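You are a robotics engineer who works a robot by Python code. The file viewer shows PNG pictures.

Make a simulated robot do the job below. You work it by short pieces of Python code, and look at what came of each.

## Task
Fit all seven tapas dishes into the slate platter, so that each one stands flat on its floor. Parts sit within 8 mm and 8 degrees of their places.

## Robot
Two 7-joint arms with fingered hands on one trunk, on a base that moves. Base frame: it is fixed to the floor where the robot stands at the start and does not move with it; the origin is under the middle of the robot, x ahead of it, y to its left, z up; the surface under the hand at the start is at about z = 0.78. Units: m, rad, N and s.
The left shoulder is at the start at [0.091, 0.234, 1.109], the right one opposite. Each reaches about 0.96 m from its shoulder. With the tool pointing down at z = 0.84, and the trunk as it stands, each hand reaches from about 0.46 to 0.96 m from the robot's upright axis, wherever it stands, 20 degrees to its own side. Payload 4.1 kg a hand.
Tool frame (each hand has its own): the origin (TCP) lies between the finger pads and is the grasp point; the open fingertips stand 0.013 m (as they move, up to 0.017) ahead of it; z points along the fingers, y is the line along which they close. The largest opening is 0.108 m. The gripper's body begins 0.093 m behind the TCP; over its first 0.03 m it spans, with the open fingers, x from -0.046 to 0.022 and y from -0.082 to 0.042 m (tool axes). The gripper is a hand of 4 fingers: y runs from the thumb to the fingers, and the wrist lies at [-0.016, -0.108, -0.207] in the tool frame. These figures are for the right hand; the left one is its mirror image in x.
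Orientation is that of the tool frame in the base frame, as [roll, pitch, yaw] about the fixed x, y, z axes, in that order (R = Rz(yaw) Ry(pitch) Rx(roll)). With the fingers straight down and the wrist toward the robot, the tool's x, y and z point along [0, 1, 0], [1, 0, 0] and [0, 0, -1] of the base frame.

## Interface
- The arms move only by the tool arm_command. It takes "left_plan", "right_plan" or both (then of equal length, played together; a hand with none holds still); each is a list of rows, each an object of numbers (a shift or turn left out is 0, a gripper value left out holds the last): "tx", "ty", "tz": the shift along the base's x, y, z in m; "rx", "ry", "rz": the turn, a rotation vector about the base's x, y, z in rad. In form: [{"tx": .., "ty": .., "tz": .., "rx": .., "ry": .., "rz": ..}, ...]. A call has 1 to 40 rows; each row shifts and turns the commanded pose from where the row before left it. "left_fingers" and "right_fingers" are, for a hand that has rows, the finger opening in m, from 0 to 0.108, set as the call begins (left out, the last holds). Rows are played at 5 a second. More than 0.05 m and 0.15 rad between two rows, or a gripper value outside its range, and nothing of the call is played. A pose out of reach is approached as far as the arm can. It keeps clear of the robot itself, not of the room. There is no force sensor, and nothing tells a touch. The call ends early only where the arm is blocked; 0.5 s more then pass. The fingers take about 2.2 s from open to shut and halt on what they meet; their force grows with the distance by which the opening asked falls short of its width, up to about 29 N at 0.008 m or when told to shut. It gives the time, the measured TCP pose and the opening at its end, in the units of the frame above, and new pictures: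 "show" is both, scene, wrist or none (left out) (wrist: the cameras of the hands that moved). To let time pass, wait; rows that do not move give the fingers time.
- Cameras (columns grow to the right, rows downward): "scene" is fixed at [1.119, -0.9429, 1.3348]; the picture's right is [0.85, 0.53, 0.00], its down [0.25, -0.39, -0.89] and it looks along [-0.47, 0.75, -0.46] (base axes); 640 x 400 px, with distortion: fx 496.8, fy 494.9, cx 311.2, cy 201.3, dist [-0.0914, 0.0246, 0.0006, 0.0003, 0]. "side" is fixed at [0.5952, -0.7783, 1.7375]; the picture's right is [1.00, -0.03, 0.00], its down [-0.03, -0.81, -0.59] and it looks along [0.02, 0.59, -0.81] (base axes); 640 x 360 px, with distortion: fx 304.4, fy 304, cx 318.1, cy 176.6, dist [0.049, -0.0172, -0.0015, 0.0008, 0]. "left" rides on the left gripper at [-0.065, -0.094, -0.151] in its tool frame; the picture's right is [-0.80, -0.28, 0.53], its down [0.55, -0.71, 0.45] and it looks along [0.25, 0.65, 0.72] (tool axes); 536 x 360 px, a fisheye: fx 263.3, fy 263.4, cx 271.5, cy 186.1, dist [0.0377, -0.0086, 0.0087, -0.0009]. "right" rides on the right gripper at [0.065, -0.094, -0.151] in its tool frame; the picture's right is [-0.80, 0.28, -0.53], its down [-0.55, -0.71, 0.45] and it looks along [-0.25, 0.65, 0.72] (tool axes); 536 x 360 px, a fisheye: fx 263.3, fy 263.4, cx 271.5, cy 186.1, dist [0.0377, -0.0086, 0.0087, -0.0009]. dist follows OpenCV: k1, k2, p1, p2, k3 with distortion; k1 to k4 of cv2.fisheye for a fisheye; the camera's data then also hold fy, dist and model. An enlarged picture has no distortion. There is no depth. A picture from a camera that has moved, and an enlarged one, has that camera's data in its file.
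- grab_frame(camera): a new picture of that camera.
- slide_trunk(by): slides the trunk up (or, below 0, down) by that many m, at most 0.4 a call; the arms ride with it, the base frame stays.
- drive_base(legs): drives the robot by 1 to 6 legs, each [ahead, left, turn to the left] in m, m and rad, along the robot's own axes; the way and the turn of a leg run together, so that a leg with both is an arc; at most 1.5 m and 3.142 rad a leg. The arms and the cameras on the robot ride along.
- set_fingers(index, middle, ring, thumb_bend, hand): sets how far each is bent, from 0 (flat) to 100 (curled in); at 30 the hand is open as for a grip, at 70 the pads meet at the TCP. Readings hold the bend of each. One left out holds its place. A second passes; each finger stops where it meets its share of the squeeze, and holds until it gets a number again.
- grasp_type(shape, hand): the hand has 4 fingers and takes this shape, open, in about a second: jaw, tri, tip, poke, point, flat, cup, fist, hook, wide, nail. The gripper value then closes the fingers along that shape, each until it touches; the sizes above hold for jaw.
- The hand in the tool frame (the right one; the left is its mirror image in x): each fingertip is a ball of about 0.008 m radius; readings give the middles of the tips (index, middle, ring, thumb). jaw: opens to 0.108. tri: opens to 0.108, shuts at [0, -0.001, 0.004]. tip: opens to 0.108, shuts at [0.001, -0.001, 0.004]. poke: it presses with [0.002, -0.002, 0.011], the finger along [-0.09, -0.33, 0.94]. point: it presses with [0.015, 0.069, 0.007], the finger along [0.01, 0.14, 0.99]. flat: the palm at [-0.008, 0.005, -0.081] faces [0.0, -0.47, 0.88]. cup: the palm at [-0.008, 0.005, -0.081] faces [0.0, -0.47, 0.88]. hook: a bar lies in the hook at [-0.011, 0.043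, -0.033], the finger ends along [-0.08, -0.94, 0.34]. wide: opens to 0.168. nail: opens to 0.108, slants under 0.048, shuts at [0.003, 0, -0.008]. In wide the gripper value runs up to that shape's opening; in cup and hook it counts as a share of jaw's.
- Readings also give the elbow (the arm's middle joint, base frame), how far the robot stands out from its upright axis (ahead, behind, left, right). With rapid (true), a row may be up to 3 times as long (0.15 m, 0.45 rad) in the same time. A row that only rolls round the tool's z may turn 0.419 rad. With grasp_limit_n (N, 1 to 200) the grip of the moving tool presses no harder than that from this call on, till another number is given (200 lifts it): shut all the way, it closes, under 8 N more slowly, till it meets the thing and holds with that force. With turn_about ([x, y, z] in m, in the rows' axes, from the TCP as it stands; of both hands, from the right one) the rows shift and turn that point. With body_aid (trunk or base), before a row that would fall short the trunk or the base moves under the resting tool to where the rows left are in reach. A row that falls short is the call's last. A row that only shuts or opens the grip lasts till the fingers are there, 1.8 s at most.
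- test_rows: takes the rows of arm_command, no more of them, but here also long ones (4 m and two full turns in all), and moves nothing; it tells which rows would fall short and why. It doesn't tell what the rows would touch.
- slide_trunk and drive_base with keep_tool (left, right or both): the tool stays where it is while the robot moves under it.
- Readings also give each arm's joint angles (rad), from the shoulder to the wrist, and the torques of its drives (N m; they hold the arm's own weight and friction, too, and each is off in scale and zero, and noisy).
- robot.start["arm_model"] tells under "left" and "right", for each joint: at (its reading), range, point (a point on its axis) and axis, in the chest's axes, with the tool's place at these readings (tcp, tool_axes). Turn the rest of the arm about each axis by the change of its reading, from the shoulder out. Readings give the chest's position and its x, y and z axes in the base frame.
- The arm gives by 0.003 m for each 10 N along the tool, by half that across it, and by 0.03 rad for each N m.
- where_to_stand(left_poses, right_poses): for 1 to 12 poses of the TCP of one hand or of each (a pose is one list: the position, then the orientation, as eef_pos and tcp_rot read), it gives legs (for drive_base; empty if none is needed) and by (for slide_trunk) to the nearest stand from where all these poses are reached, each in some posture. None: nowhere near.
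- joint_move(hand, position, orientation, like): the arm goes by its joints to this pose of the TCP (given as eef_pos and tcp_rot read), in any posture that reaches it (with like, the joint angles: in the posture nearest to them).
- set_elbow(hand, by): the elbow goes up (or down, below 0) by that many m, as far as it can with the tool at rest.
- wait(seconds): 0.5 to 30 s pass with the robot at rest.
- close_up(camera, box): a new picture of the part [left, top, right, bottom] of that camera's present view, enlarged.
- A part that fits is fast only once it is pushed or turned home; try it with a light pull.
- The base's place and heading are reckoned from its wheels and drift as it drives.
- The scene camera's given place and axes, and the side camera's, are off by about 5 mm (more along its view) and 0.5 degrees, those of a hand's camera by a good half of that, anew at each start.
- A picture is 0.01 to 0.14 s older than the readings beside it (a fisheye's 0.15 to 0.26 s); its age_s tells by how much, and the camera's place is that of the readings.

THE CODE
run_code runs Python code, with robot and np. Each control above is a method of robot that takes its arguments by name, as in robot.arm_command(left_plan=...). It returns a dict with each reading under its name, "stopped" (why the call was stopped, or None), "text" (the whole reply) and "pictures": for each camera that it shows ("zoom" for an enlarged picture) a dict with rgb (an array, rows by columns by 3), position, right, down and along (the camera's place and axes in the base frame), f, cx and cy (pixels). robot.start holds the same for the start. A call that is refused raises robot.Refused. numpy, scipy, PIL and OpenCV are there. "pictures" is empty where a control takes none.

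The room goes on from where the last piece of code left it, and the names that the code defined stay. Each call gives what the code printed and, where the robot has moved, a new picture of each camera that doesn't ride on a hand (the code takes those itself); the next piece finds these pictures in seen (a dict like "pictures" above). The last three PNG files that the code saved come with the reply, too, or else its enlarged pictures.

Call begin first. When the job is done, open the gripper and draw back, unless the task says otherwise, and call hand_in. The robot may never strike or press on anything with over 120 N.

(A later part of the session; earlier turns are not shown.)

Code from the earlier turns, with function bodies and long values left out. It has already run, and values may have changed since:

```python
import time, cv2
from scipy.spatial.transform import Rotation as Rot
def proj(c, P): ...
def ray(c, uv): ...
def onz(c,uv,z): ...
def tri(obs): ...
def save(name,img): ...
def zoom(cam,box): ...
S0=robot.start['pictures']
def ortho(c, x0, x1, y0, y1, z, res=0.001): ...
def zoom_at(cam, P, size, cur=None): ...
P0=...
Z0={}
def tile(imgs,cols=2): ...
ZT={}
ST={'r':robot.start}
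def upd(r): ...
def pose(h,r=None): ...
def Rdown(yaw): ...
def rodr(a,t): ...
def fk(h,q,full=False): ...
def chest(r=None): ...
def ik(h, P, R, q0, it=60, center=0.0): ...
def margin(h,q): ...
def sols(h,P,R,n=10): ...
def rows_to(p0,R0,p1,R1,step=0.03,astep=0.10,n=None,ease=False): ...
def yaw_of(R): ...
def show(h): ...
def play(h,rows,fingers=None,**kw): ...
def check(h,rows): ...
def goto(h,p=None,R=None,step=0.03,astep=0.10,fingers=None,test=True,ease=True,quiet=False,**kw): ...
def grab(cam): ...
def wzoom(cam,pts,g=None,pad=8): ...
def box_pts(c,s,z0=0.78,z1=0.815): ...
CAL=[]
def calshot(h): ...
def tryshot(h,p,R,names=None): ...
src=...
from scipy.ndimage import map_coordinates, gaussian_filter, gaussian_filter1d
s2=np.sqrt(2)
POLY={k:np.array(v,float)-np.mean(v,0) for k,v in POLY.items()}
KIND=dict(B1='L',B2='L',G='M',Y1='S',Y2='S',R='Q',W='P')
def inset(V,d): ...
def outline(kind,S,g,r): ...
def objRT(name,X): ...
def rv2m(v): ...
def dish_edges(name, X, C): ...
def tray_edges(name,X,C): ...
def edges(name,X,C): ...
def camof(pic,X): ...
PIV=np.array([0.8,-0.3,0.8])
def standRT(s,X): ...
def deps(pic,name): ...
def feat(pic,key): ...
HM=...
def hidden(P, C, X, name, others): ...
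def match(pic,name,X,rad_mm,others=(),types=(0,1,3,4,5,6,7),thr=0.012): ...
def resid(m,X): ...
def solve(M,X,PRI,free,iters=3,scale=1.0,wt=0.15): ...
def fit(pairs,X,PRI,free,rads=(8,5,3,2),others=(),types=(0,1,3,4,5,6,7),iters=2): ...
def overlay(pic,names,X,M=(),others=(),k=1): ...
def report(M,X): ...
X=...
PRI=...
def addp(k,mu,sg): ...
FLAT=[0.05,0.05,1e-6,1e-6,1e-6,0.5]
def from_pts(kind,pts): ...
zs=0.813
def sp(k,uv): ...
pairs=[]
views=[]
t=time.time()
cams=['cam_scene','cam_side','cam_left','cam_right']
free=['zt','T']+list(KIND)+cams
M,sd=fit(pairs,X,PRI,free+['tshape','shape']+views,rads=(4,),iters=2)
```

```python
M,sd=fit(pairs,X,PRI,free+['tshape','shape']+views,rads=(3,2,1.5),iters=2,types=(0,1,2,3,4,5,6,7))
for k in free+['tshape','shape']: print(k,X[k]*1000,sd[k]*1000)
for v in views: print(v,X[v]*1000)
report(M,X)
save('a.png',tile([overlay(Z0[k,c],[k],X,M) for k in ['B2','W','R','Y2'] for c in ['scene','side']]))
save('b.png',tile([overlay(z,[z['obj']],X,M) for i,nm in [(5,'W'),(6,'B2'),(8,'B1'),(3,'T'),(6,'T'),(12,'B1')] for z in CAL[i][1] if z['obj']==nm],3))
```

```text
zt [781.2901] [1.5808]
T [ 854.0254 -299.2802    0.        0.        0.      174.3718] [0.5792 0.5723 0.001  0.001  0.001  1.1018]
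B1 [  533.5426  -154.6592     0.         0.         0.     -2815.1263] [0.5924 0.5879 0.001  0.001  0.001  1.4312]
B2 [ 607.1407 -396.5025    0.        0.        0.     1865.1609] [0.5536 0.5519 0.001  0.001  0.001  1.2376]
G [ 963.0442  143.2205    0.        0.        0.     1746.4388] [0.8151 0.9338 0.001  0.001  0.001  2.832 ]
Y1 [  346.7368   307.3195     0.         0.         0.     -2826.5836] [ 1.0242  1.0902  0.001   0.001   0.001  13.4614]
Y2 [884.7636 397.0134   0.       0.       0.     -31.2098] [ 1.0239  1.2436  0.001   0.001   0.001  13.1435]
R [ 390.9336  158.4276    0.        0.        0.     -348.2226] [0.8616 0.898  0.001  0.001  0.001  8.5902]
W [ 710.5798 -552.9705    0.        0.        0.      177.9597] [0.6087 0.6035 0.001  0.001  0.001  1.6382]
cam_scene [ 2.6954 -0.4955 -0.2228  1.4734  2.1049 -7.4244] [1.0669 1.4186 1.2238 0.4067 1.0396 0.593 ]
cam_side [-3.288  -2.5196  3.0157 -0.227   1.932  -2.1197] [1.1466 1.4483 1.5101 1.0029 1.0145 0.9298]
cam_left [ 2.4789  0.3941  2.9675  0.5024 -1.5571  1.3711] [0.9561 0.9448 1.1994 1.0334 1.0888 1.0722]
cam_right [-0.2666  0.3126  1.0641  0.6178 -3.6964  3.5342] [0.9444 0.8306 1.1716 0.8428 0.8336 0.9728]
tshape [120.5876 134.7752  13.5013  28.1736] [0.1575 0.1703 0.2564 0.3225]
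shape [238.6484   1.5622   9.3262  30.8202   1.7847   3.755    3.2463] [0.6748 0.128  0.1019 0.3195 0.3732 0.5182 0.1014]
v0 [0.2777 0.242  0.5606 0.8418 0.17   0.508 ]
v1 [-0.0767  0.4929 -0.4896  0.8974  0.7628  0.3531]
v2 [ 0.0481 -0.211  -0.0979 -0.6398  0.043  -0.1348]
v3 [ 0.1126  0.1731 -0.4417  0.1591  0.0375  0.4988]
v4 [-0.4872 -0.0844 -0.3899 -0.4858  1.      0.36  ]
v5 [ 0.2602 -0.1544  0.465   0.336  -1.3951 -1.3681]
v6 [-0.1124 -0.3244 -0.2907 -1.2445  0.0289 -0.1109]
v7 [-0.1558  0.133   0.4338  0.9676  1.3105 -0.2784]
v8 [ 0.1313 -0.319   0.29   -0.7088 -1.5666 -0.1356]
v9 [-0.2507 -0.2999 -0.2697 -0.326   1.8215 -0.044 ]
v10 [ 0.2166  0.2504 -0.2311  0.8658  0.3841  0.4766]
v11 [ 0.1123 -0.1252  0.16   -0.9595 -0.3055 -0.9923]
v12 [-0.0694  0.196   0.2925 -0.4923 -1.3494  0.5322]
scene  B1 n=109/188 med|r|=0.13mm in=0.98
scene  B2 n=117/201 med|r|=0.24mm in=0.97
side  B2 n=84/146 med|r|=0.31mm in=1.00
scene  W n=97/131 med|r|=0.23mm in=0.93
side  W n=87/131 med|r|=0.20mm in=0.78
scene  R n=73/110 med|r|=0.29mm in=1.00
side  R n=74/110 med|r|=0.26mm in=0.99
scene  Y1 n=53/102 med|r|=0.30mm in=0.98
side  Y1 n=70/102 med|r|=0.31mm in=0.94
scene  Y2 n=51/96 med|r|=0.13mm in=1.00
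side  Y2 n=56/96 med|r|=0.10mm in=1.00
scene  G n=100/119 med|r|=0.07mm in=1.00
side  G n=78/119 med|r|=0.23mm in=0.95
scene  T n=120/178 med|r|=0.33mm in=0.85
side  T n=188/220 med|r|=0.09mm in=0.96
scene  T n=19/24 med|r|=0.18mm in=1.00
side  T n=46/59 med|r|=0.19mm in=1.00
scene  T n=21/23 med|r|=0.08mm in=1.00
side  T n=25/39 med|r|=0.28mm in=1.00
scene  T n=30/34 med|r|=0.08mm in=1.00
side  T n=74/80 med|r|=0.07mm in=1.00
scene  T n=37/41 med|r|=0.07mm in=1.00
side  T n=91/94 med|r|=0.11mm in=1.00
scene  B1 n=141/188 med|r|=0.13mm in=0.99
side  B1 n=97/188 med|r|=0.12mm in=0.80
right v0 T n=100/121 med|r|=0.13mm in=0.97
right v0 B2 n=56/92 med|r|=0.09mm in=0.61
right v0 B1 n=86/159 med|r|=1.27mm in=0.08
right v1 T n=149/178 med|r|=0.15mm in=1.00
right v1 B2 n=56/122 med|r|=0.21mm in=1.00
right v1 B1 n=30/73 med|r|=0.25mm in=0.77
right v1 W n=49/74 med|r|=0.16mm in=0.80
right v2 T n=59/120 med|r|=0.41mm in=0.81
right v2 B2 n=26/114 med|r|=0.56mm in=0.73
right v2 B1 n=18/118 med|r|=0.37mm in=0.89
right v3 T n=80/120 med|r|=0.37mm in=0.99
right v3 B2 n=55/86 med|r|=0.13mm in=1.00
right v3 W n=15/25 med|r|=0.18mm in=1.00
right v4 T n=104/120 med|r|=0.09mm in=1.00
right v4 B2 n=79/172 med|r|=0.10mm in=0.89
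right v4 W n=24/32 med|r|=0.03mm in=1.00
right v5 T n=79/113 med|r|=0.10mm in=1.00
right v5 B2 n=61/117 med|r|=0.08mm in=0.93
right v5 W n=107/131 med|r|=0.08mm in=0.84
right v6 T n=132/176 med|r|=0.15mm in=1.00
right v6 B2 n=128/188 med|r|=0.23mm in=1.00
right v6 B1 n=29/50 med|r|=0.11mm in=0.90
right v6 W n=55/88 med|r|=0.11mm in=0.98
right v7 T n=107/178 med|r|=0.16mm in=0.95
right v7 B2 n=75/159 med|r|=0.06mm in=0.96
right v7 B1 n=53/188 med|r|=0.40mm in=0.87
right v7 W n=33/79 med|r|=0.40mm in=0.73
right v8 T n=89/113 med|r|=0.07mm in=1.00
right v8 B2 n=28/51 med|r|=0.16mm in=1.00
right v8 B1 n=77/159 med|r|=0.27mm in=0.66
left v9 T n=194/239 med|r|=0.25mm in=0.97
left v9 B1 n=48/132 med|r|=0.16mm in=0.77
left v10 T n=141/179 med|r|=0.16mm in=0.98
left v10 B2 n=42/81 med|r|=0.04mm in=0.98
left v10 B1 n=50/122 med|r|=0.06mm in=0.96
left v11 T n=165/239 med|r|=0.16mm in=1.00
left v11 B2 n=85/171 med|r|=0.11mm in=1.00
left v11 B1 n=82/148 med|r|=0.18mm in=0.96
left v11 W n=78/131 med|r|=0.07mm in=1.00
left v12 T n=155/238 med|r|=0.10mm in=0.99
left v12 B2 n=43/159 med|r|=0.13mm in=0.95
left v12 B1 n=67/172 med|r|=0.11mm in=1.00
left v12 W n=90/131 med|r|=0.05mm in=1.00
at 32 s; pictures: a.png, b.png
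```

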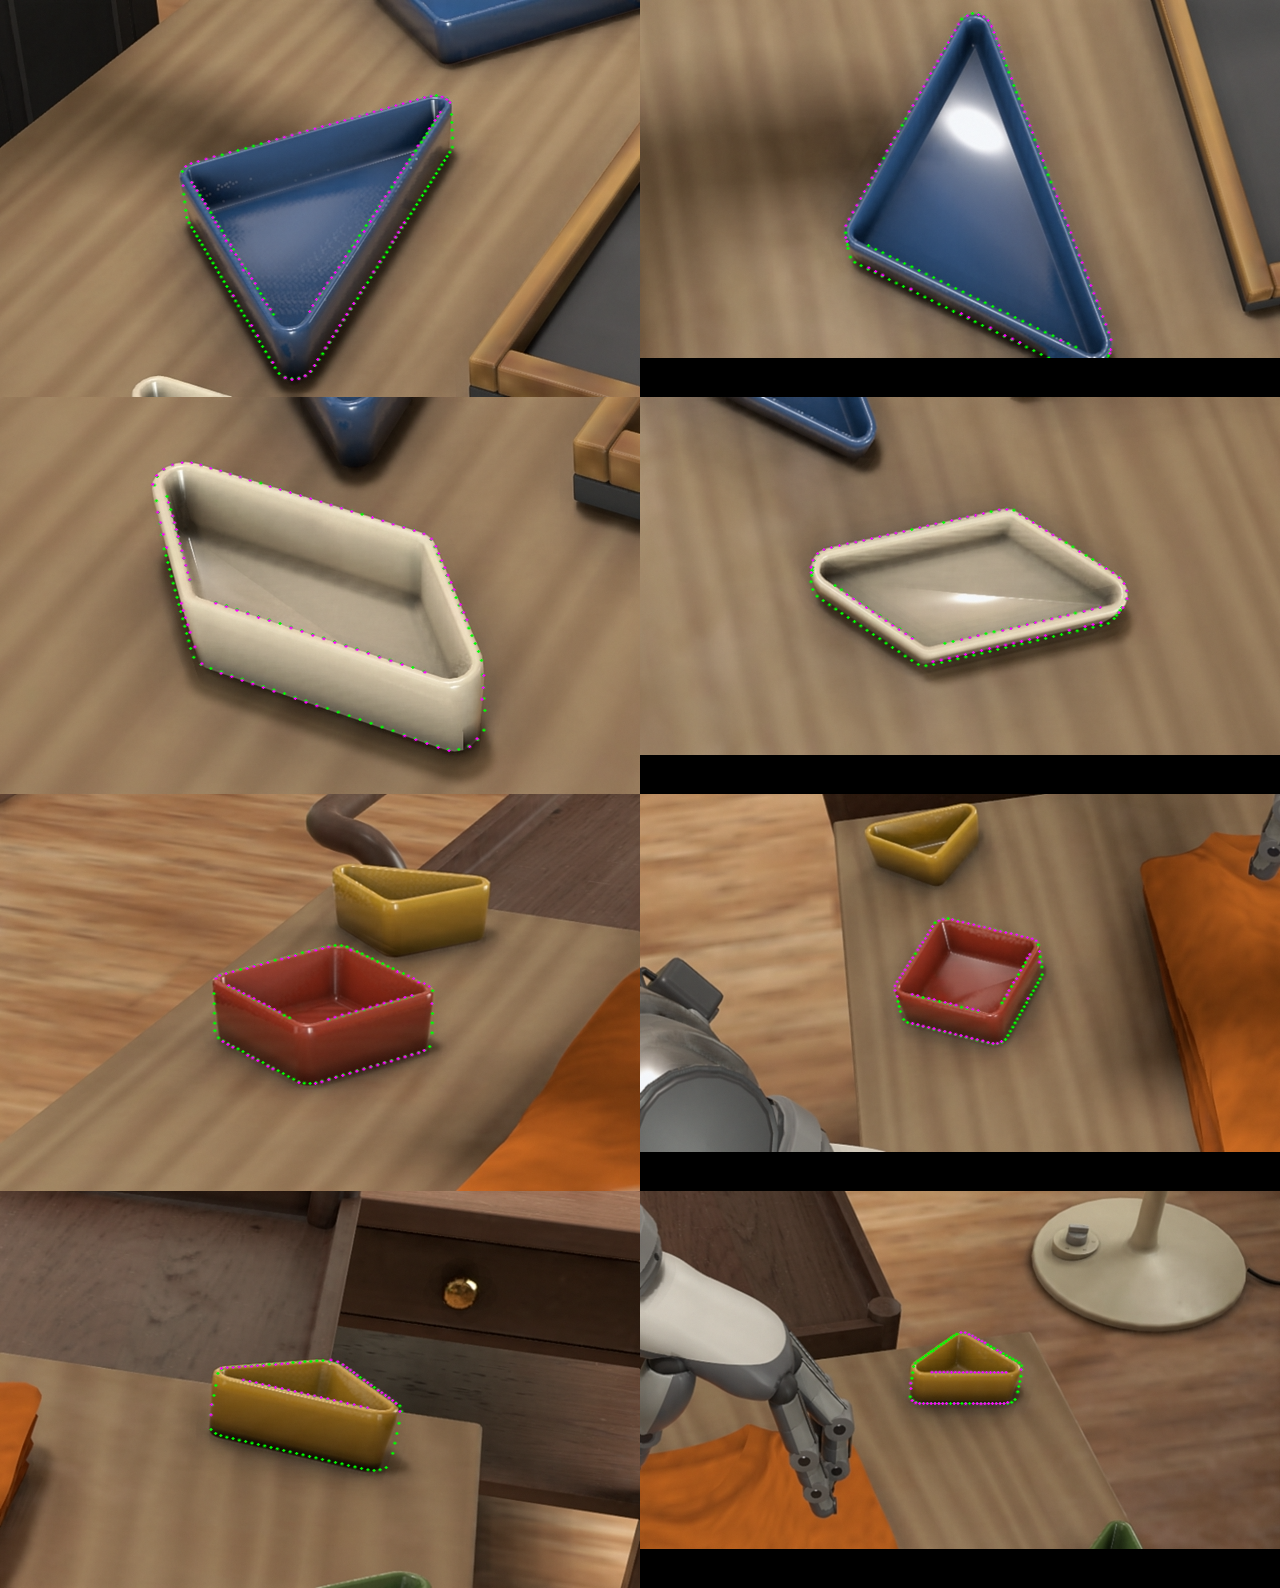

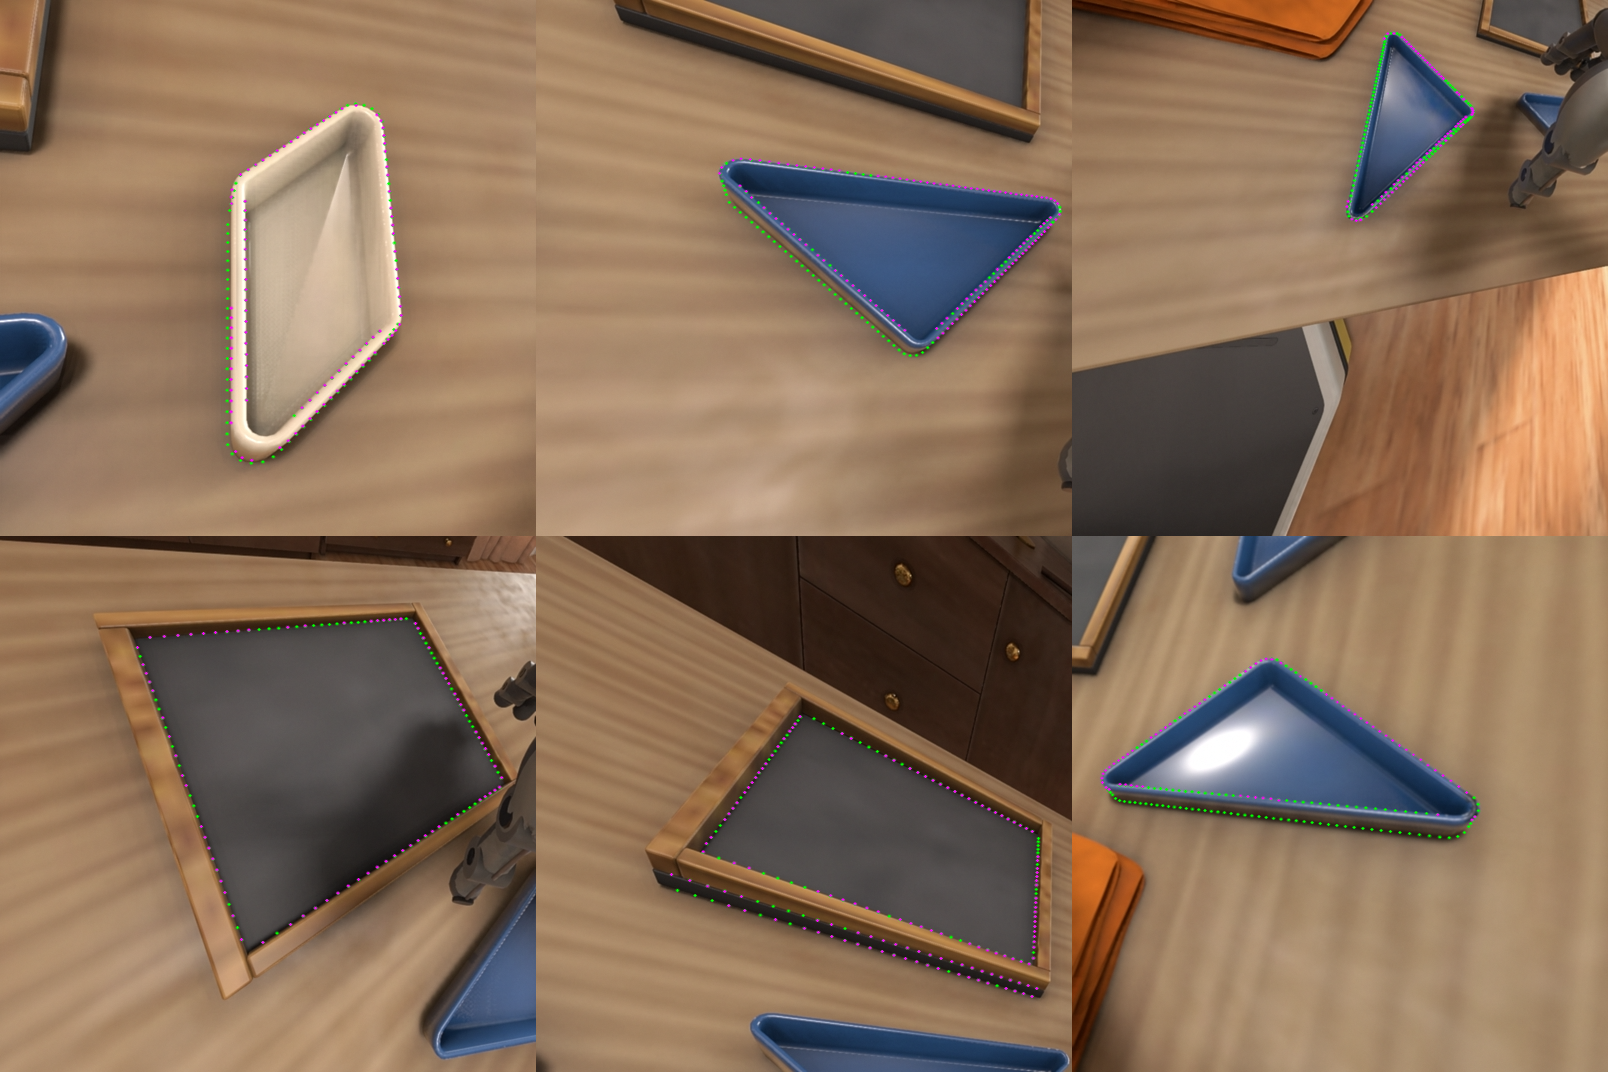

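```python
src=open('fitlib.py').read()
src=src.replace('''    V,N=inset(POLY[kind]*S/4,g+r); P=[];Q=[]
    for i in range(len(V)):
        j=(i+1)%len(V); L=np.linalg.norm(POLY[kind][j]-POLY[kind][i]); m=int(L*11)
        t=(np.arange(m)+0.5)/m
        P.append(V[i]+np.outer(t,V[j]-V[i])+r*N[i]);''','''    _,N=inset(POLY[kind],0); P=[];Q=[]
    rr=np.array([r[int(round((N[i-1]@N[i])/0.7071))+1] for i in range(len(N))])
    V0=inset(POLY[kind]*S/4,g)[0]; V1=inset(POLY[kind]*S/4,g+0.01)[0]; V=V0+(V1-V0)*rr[:,None]/0.01
    for i in range(len(V)):
        j=(i+1)%len(V); L=np.linalg.norm(POLY[kind][j]-POLY[kind][i]); m=int(L*11)
        t=(np.arange(m)+0.5)/m
        P.append(V[i]+rr[i]*N[i]+np.outer(t,V[j]+rr[j]*N[i]-V[i]-rr[i]*N[i]));''')
src=src.replace("P.append(V[j]+r*nn); Q.append(nn)\n    return np.vstack(P),np.vstack(Q),V","P.append(V[j]+rr[j]*nn); Q.append(nn)\n    return np.vstack(P),np.vstack(Q),V,rr")
src=src.replace("S,g,r,h,f,fb,t=X['shape']; R,T=objRT(name,X)","S,g,r,h,f,fb,t,r90,r135=X['shape']; R,T=objRT(name,X)")
src=src.replace("P,N,V=outline(KIND[name],S,g,r); n=len(P)","P,N,V,rr=outline(KIND[name],S,g,(r,r90,r135)); n=len(P)")
src=src.replace("(V[j]+r*m)","(V[j]+rr[j]*m)")
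src=src.replace("tyA=np.where(near,1,0); vA=np.ones(n,bool)","tyA=np.where(near,1,0); graze=dn/np.linalg.norm(c-np.c_[P,np.full(n,h/2)],axis=1); vA=(graze<0.012)|(graze>0.38)")
src=src.replace("vB=near&straight","vB=(graze>-0.0)&straight")
open('fitlib.py','w').write(src); exec(src)
addp('shape',[0.2386,0.0015,0.0093,0.0305,0.0015,0.003,0.0035,0.007,0.007],[0.02,0.003,0.003,0.005,0.0005,0.001,0.001,0.003,0.003])
M,sd=fit(pairs,X,PRI,free+['tshape','shape']+views,rads=(3,2,1.5,1.5),iters=2,types=(0,1,2,3,4,5,6,7))
for k in free+['tshape','shape']: print(k,X[k]*1000,sd[k]*1000)
for v in views: print(v,X[v]*1000)
for ty in range(8):
    r=np.concatenate([(resid(m,X)/m['ppm'])[m['ty']==ty] for m in M]); print(ty,len(r),np.median(r),np.median(np.abs(r)))
save('a.png',overlay(Z0['W','scene'],['W'],X,k=2))
save('b.png',overlay([z for z in CAL[5][1] if z['obj']=='W'][0],['W'],X,k=2))
save('c.png',overlay(Z0['G','scene'],['G'],X,k=2))
```

```text
zt [781.5209] [1.5945]
T [ 853.7047 -299.2352    0.        0.        0.      174.3768] [0.5804 0.5726 0.001  0.001  0.001  1.0961]
B1 [  533.4123  -154.3245     0.         0.         0.     -2815.3971] [0.5866 0.5861 0.001  0.001  0.001  1.352 ]
B2 [ 607.0211 -396.4043    0.        0.        0.     1865.5031] [0.5515 0.5521 0.001  0.001  0.001  1.2111]
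G [ 962.7243  143.3266    0.        0.        0.     1746.2575] [0.815 0.927 0.001 0.001 0.001 2.833]
Y1 [  346.2649   308.6199     0.         0.         0.     -2829.0733] [ 1.008   1.0699  0.001   0.001   0.001  12.3308]
Y2 [884.5864 397.5278   0.       0.       0.     -37.9194] [ 1.0217  1.2313  0.001   0.001   0.001  13.4258]
R [ 390.6756  159.2124    0.        0.        0.     -348.6636] [0.8499 0.8884 0.001  0.001  0.001  8.7439]
W [ 710.2973 -552.8655    0.        0.        0.      177.6798] [0.608  0.6027 0.001  0.001  0.001  1.6111]
cam_scene [ 2.0443 -0.226   0.4431  1.824   2.6756 -7.4006] [1.055  1.4291 1.2242 0.4061 1.0259 0.5839]
cam_side [-2.3039 -1.9991  3.2709  0.5019  0.9205 -1.3491] [1.1403 1.4423 1.5094 0.9913 1.007  0.9157]
cam_left [ 2.8731  0.7322  3.1829  1.2137 -1.6117  1.1881] [0.9567 0.9446 1.2086 1.0412 1.0891 1.069 ]
cam_right [-0.4229  0.2354  0.9307  0.4226 -3.7303  2.8535] [0.9532 0.8362 1.1794 0.8503 0.831  0.9746]
tshape [120.515  134.6866  13.3044  27.9713] [0.157  0.1699 0.2532 0.3189]
shape [239.2351   1.4228   9.73    30.5421   2.0047   3.1685   3.6133   9.9394   8.2347] [0.6465 0.1237 0.0979 0.3168 0.374  0.5384 0.1016 0.4136 2.1387]
v0 [0.1031 0.7164 0.4225 2.2282 0.1649 1.3594]
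v1 [-0.197   0.4861 -0.3405  1.0459  0.9403 -0.351 ]
v2 [-0.059  -0.2053 -0.0137 -0.8106  0.3743  0.0682]
v3 [ 0.0758  0.1164 -0.5455  0.1109  0.2325  0.319 ]
v4 [-0.5598 -0.0827 -0.352  -0.4707  1.2147 -0.2705]
v5 [ 0.4478 -0.2092  0.3429 -0.0638 -1.7423 -1.4521]
v6 [-0.0168 -0.3768 -0.3853 -1.2567 -0.1669 -0.307 ]
v7 [-0.1447  0.1476  0.8744  0.9616  1.6978  0.3493]
v8 [ 0.2961 -0.6048  0.0493 -1.2152 -1.6548  0.0169]
v9 [-0.2251 -0.4038 -0.3339 -0.3277  1.7821  0.0619]
v10 [ 0.1713  0.2263 -0.3387  0.7993  0.2059  0.4949]
v11 [ 0.1073 -0.0643  0.242  -1.0192 -0.2471 -0.9636]
v12 [ 0.0052  0.227   0.3743 -0.284  -1.3115  0.3661]
0 1623 -0.008970363298546582 0.09464953578951044
1 246 -0.0038391647833897085 0.19625986584965993
2 1024 -0.022928622737271094 0.18482264490673272
3 87 0.06390959189318385 0.2538192803274493
4 509 -0.021959963068666925 0.15167114234173798
5 828 0.026513621621569256 0.12069873192518837
6 416 0.0015714274531488997 0.1276006363035299
7 382 -0.00984176596008487 0.10290393449283161
at 32 s; pictures: a.png, b.png, c.png
```

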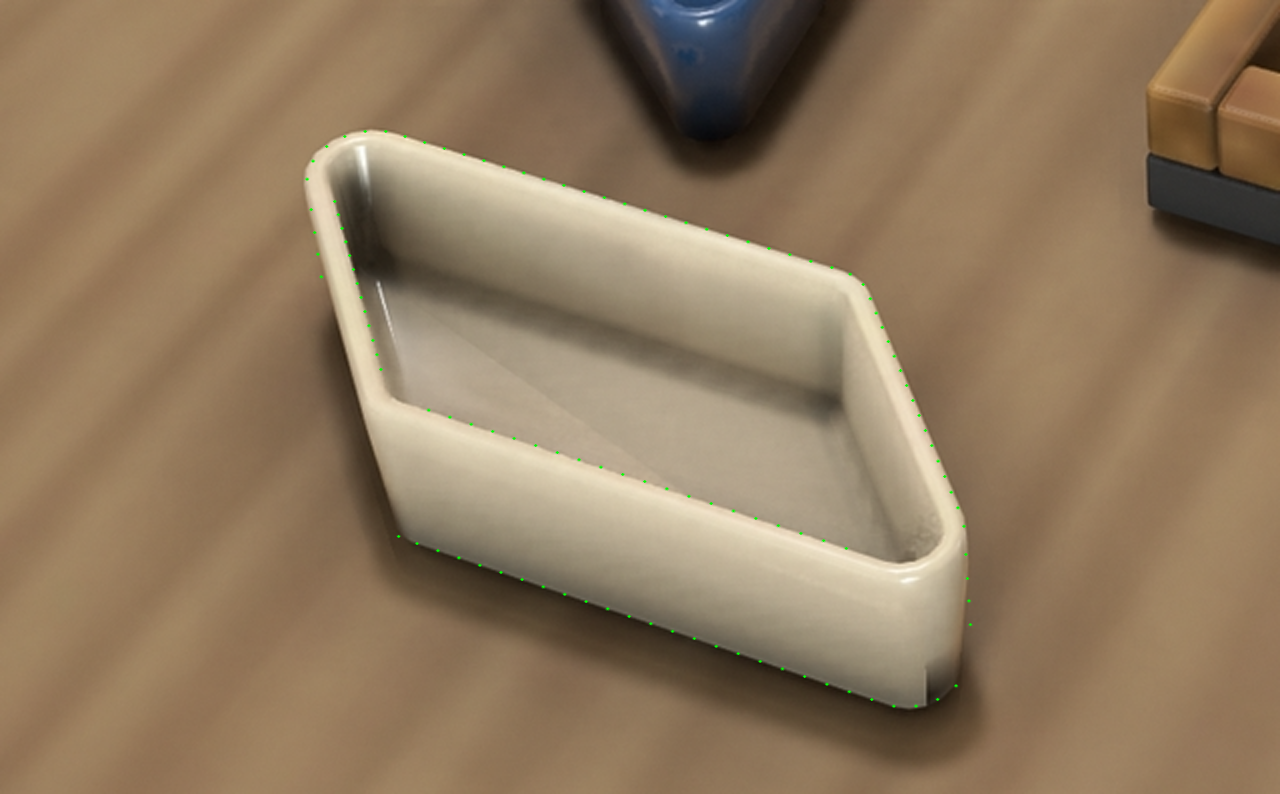

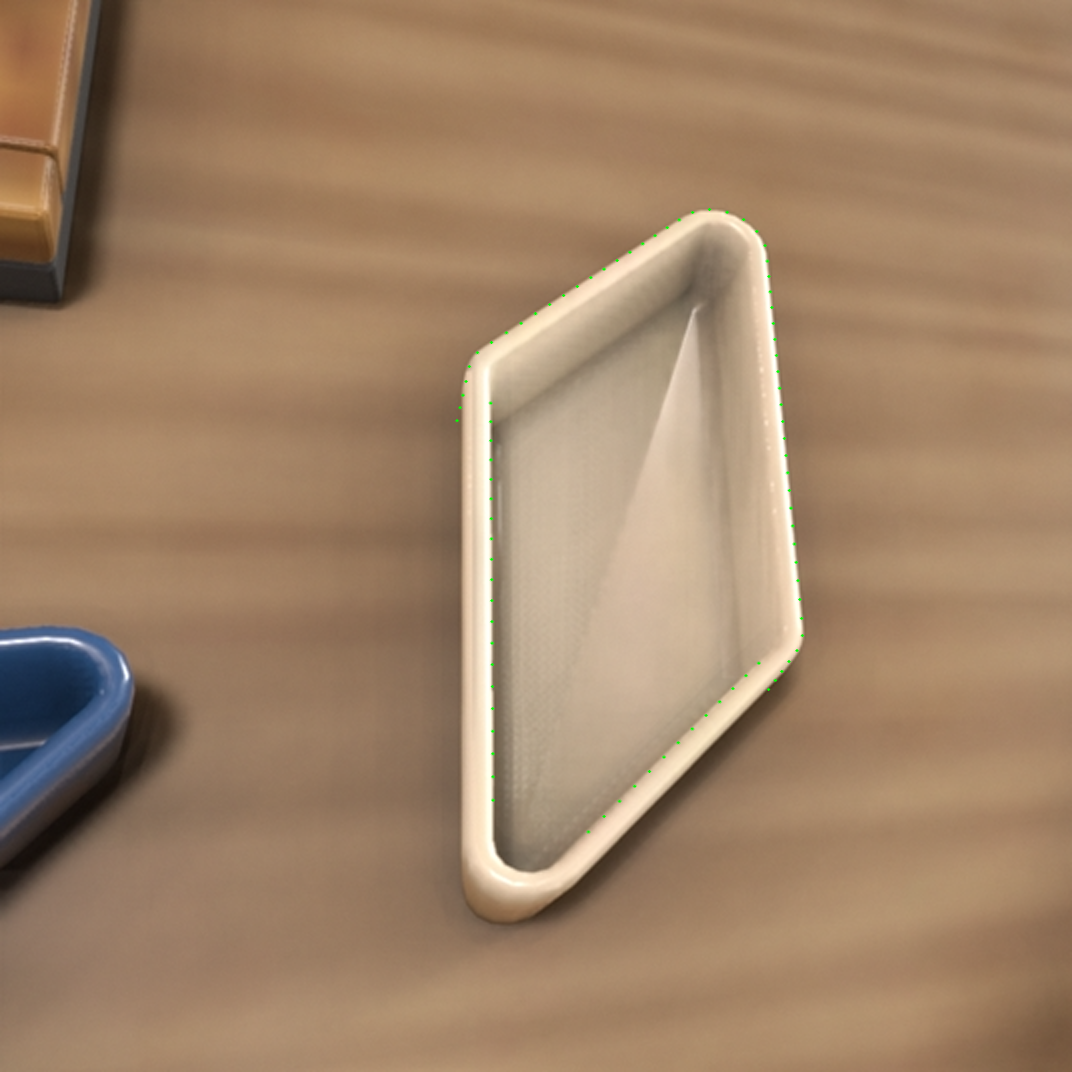

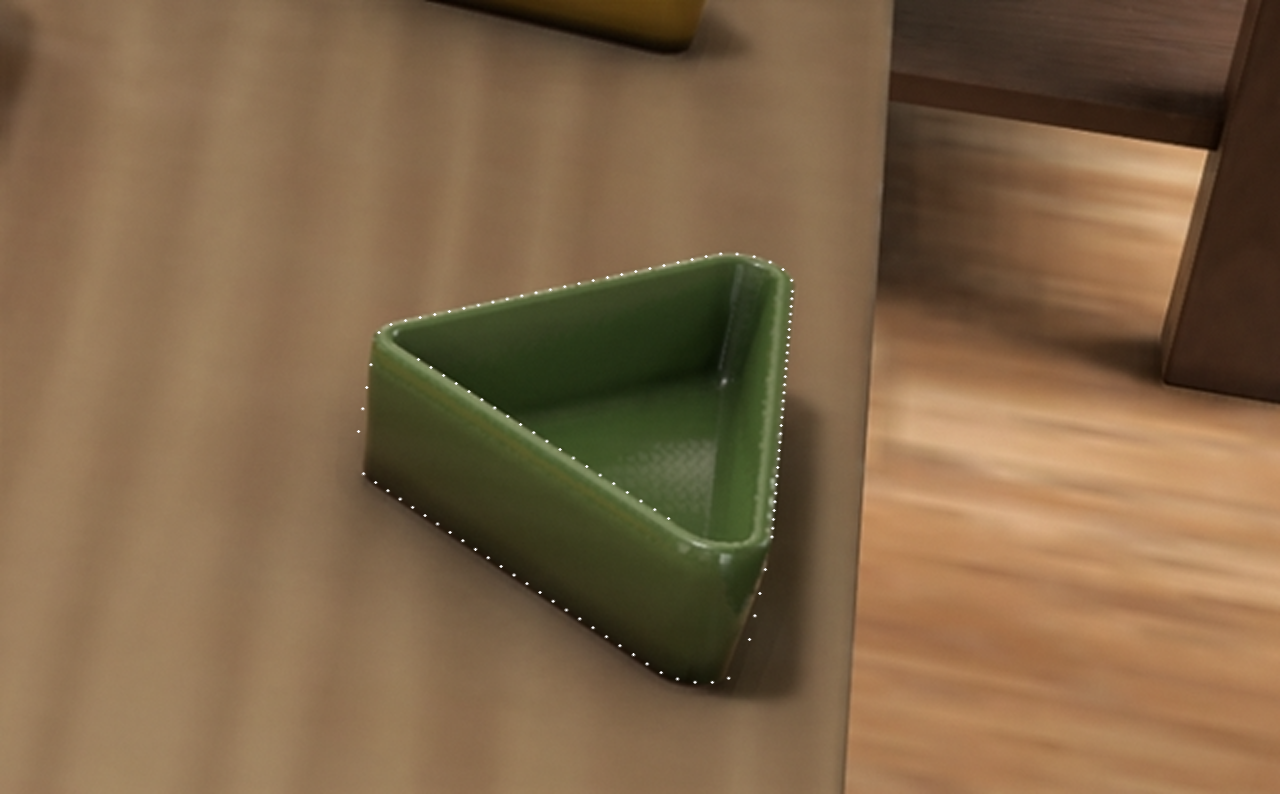

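```python
src=open('fitlib.py').read()
src=src.replace("S,g,r,h,f,fb,t,r90,r135=X['shape']","S,g,r,h,f,fb,t,r90,r135,tp=X['shape']")
src=src.replace("dn=((c[:2]-P)*N).sum(1); near=dn>0","dn=((c[:2]-P)*N).sum(1); near=dn-(c[2]-h)*0.05>0")
src=src.replace("A=np.c_[P+N*(ff*(mn-1))[:,None],zc+ff*mz]","A=np.c_[P+N*(ff*(mn-1)-tp*near)[:,None],zc+ff*mz]")
src=src.replace("vA=(graze<0.012)|(graze>0.38)","vA=(graze<0.045)|(graze>0.40)")
src=src.replace("(V[j]+rr[j]*m)","(V[j]+(rr[j]-tp*(1-zz))*m)")
open('fitlib.py','w').write(src); exec(src)
addp('shape',[0.2392,0.0014,0.0097,0.0305,0.002,0.002,0.0036,0.0099,0.009,0.0015],[0.02,0.003,0.003,0.005,0.0005,0.001,0.001,0.003,0.003,0.002])
M,sd=fit(pairs,X,PRI,free+['tshape','shape']+views,rads=(2.5,1.5,1.5),iters=2,types=(0,1,2,3,4,5,6,7))
for k in free+['tshape','shape']: print(k,X[k]*1000,sd[k]*1000)
goto('left',[0.60,0.12,1.03],-20)
goto('right',[0.68,-0.45,0.92],-10)
ims=[]
for shp in ['jaw','tri','tip']:
    upd(robot.grasp_type(shape=shp,hand='right'))
    for op in [0.03,0.004]:
        play('right',[{}],fingers=op); upd(robot.wait(seconds=0.5))
        r=ST['r']; print(shp,op,r['right_opening'],r['right_fingertips'],r['right_bend'])
        if op<0.01:
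            p=pose('right')[0]+[0,0,0.03]
            ims+= [zoom_at('scene',p,0.2)['rgb'],zoom_at('side',p,0.2)['rgb']]
save('a.png',tile(ims))
```

```text
zt [780.8679] [1.6388]
T [ 853.393  -299.3106    0.        0.        0.      174.2709] [0.5762 0.5677 0.001  0.001  0.001  1.0912]
B1 [  533.1935  -154.403      0.         0.         0.     -2815.7002] [0.5834 0.579  0.001  0.001  0.001  1.3226]
B2 [ 606.8578 -396.5998    0.        0.        0.     1865.5213] [0.5486 0.5474 0.001  0.001  0.001  1.1795]
G [ 962.2851  142.9488    0.        0.        0.     1745.9816] [0.8052 0.9205 0.001  0.001  0.001  2.9022]
Y1 [  346.0158   308.2521     0.         0.         0.     -2830.3976] [ 0.9918  1.0568  0.001   0.001   0.001  12.6479]
Y2 [884.5115 397.0378   0.       0.       0.     -34.8274] [ 1.0453  1.2245  0.001   0.001   0.001  14.2261]
R [ 390.4023  159.1686    0.        0.        0.     -348.6781] [0.8417 0.8745 0.001  0.001  0.001  8.6723]
W [ 710.02   -552.9016    0.        0.        0.      177.5686] [0.6035 0.6009 0.001  0.001  0.001  1.5538]
cam_scene [ 1.7907  0.4067  1.2333  1.9915  2.7146 -7.3216] [1.0462 1.4674 1.2239 0.3971 1.0159 0.5836]
cam_side [-1.7497 -1.7058  3.9802  0.4331  0.2354 -1.1563] [1.1241 1.4695 1.5289 1.0018 0.9896 0.9064]
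cam_left [ 3.5541  1.0358  3.6918  1.2943 -1.4076  0.9717] [0.9727 0.9382 1.2338 1.0021 1.0791 1.0228]
cam_right [-0.841   0.6341  1.2951  0.4338 -3.4028  2.8115] [0.9668 0.8565 1.2076 0.8464 0.812  0.9695]
tshape [120.4415 134.5795  13.4318  28.1244] [0.1562 0.1685 0.2566 0.326 ]
shape [239.3595   1.2851   9.8443  30.8352   2.524    1.4106   3.8888  10.2516   8.7397   1.5576] [0.6405 0.1243 0.0877 0.3155 0.3645 0.593  0.0933 0.3565 2.0303 0.2123]
left pos [0.5985 0.1209 1.0319] yaw -20.16 zaxis [ 0.0017 -0.0028 -1.    ] open 0.1078 q [ 1.31  1.02 -0.85  2.22  1.2  -1.52  1.08] elb [0.3891, 0.477, 1.1182] t 33.8
right pos [ 0.6801 -0.4498  0.9202] yaw -10.53 zaxis [ 0.0004 -0.0011 -1.    ] open 0.1077 q [ 1.07  1.43 -0.93  1.5  -1.85  1.08 -2.56] elb [0.2618, -0.5795, 1.1302] t 36.2
jaw 0.03 0.0293 [[0.0081, 0.0223, 0.004], [-0.0099, 0.0238, 0.0043], [-0.027, 0.0232, 0.0003], [-0.0012, -0.0241, 0.0033]] [59.0, 59.0, 59.0, 59.0]
jaw 0.004 0.0044 [[0.0083, 0.0088, 0.004], [-0.0101, 0.009, 0.0041], [-0.0269, 0.0099, 0.0002], [0.0008, -0.011, 0.0025]] [69.0, 69.0, 68.0, 68.0]
tri 0.03 0.0296 [[0.0092, 0.0228, 0.0049], [-0.009, 0.0227, 0.0044], [-0.0268, -0.0085, -0.0603], [-0.0004, -0.0234, 0.0034]] [58.0, 59.0, 95.0, 59.0]
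tri 0.004 0.0044 [[0.0086, 0.0098, 0.0043], [-0.0085, 0.008, 0.003], [-0.0268, -0.0085, -0.0603], [0.0013, -0.0109, 0.0026]] [69.0, 69.0, 95.0, 68.0]
tip 0.03 0.0309 [[-0.0001, 0.0221, 0.0042], [-0.0095, -0.0041, -0.0508], [-0.0268, -0.0085, -0.0603], [-0.001, -0.0238, 0.0034]] [59.0, 93.0, 95.0, 59.0]
tip 0.004 0.0039 [[0.0015, 0.0056, 0.0037], [-0.0084, -0.004, -0.0527], [-0.0273, -0.0076, -0.0606], [0.0009, -0.0067, 0.0016]] [71.0, 94.0, 96.0, 69.0]
at 53 s; pictures: scene, side, a.png
```

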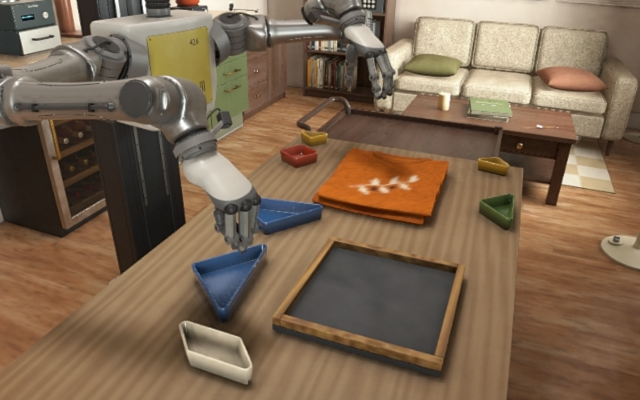

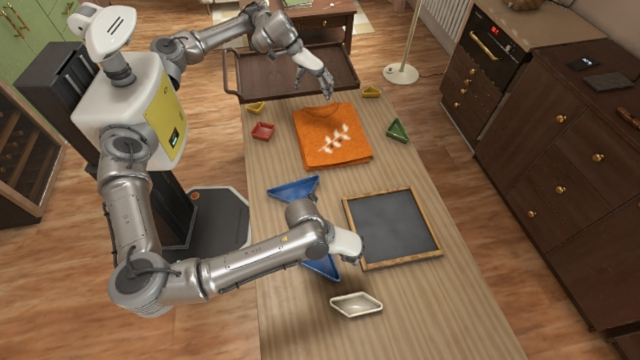

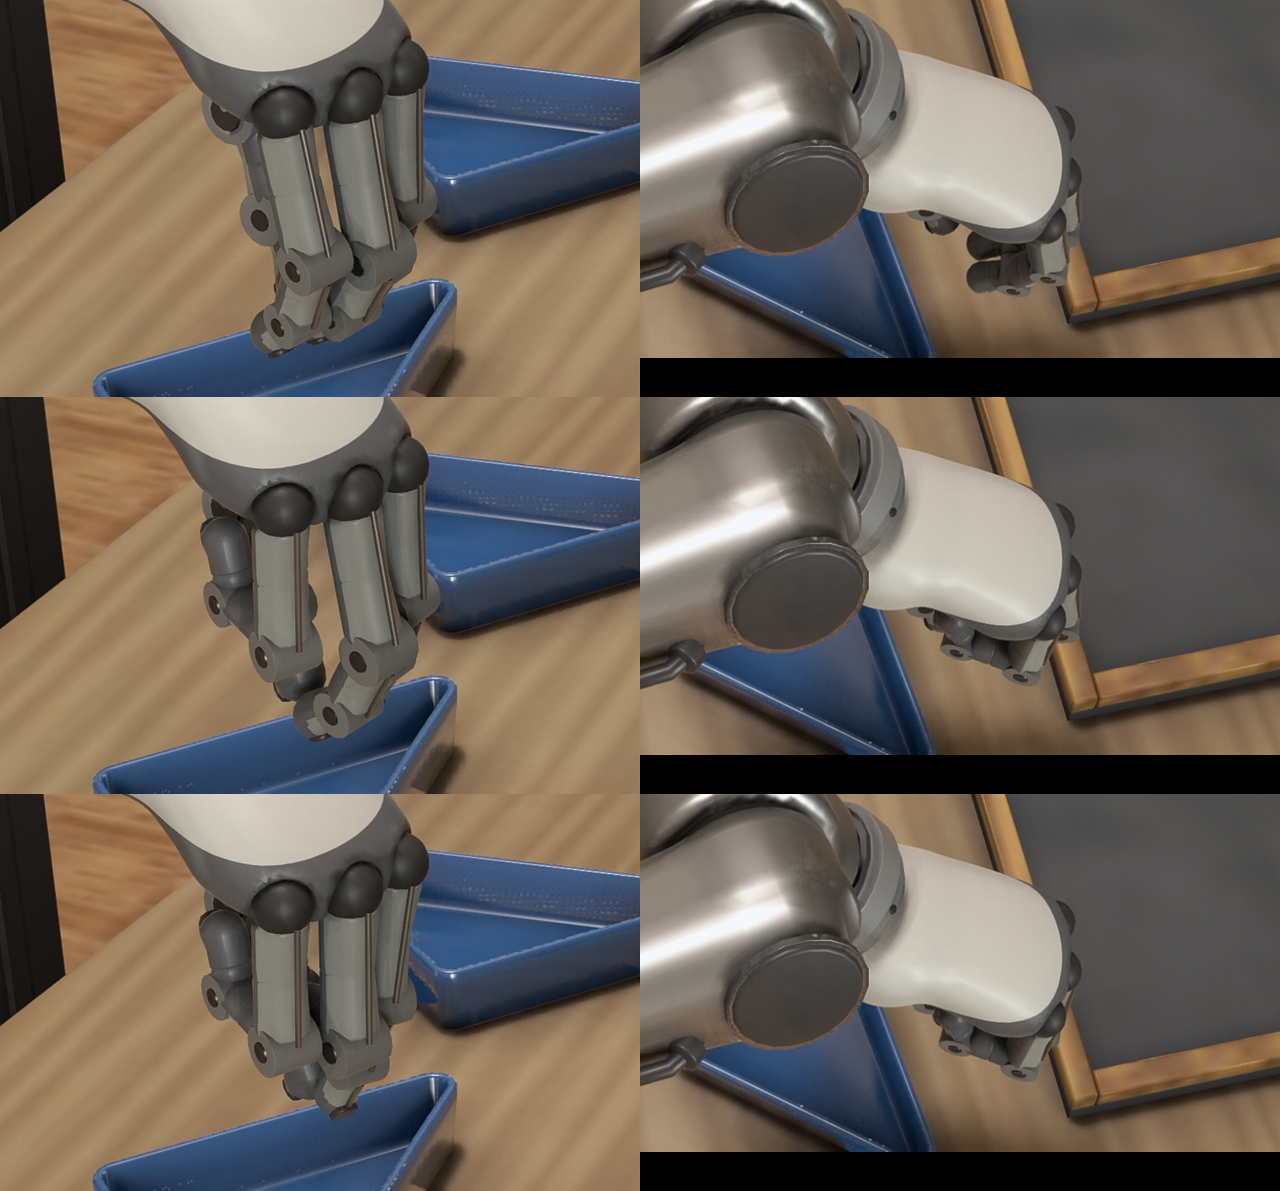

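```python
goto('right',[0.66,-0.36,0.97],-10)
goto('left',[0.62,-0.03,0.93],-45)
upd(robot.grasp_type(shape='tri',hand='right'))
ims=[]
for op in [0.03,0.004]:
    play('right',[{}],fingers=op); upd(robot.wait(seconds=0.5))
    p,R=pose('right')
    z=wzoom('left',box_pts(p[:2],0.045,p[2]-0.02,p[2]+0.07),pad=2); c=camof(z,X)
    I=z['rgb'].copy()
    for t in ST['r']['right_fingertips']:
        P=p+R@np.array(t); u=proj(c,P)[0]; rad=0.008*c['f']/((P-c['position'])@c['along'])
        cv2.circle(I,(int(u[0]),int(u[1])),int(rad),(0,255,0),1)
    ims.append(I)
    z=wzoom('right',box_pts(p[:2],0.03,p[2]-0.02,p[2]+0.03),pad=2); c=camof(z,X); I=z['rgb'].copy()
    for t in ST['r']['right_fingertips']:
        P=p+R@np.array(t); u=proj(c,P)[0]; rad=0.008*c['f']/((P-c['position'])@c['along'])
        cv2.circle(I,(int(u[0]),int(u[1])),int(rad),(0,255,0),1)
    ims.append(I)
save('a.png',tile(ims))
```

```text
right pos [ 0.6603 -0.3594  0.9727] yaw -10.13 zaxis [ 0.0024 -0.0014 -1.    ] open 0.0039 q [ 1.21  1.38 -0.92  1.68 -1.9   1.28 -2.35] elb [0.287, -0.5626, 1.1455] t 55.1
left pos [ 0.6204 -0.0315  0.9291] yaw -44.80 zaxis [-0.0082 -0.0003 -1.    ] open 0.1078 q [ 1.27  0.68 -1.04  2.    1.05 -1.28  0.77] elb [0.4443, 0.3727, 1.0555] t 57.3
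Traceback (most recent call last):
  File "code15", line 9, in <module>
    z=wzoom('left',box_pts(p[:2],0.045,p[2]-0.02,p[2]+0.07),pad=2); c=camof(z,X)
                                                                      ~~~~~^^^^^
TypeError: 'NoneType' object is not iterable
at 61 s; pictures: scene, side
```

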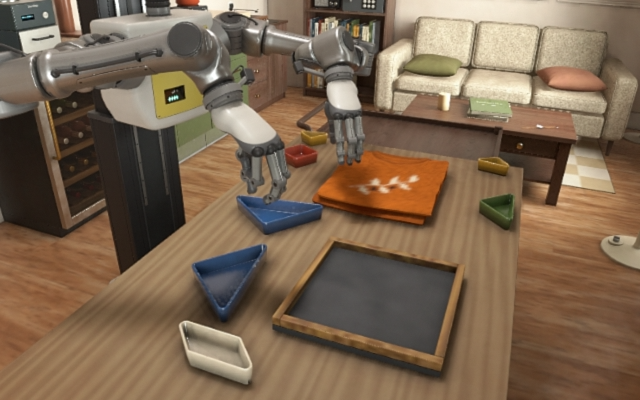

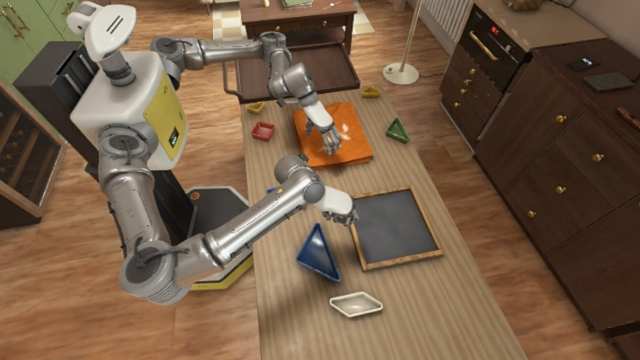

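```python
goto('left',[0.62,-0.06,1.02],-55)
goto('right',[0.66,-0.32,0.88],-10)
ims=[]
def tipsov(z,h):
    p,R=pose(h); c=camof(z,X); I=z['rgb'].copy()
    for t in ST['r'][h+'_fingertips']:
        P=p+R@np.array(t); u=proj(c,P)[0]; rad=0.008*c['f']/((P-c['position'])@c['along'])
        cv2.circle(I,(int(u[0]),int(u[1])),int(rad),(0,255,0),1)
    return I
for op in [0.03,0.004]:
    play('right',[{}],fingers=op); upd(robot.wait(seconds=0.5))
    p,R=pose('right')
    z=wzoom('left',box_pts(p[:2],0.03,p[2]-0.02,p[2]+0.05),pad=2)
    if z: ims.append(tipsov(z,'right'))
    z=wzoom('right',box_pts(p[:2],0.03,p[2]-0.02,p[2]+0.03),pad=2); ims.append(tipsov(z,'right'))
    z=zoom_at('scene',p+[0,0,0.02],0.15); z['cam']='scene'; ims.append(tipsov(z,'right'))
save('a.png',tile(ims,3))
```

```text
left pos [ 0.6183 -0.0598  1.0206] yaw -55.17 zaxis [ 0.0062 -0.0037 -1.    ] open 0.1078 q [ 1.44  0.65 -0.94  1.89  1.3  -1.31  0.56] elb [0.4601, 0.3457, 1.1156] t 62.4
right pos [ 0.6603 -0.321   0.8783] yaw -10.02 zaxis [ 0.0004 -0.0011 -1.    ] open 0.0308 q [ 1.11  1.27 -0.98  1.75 -2.08  1.21 -2.17] elb [0.3096, -0.5483, 1.1058] t 64.1
at 67 s; pictures: scene, side, a.png
```

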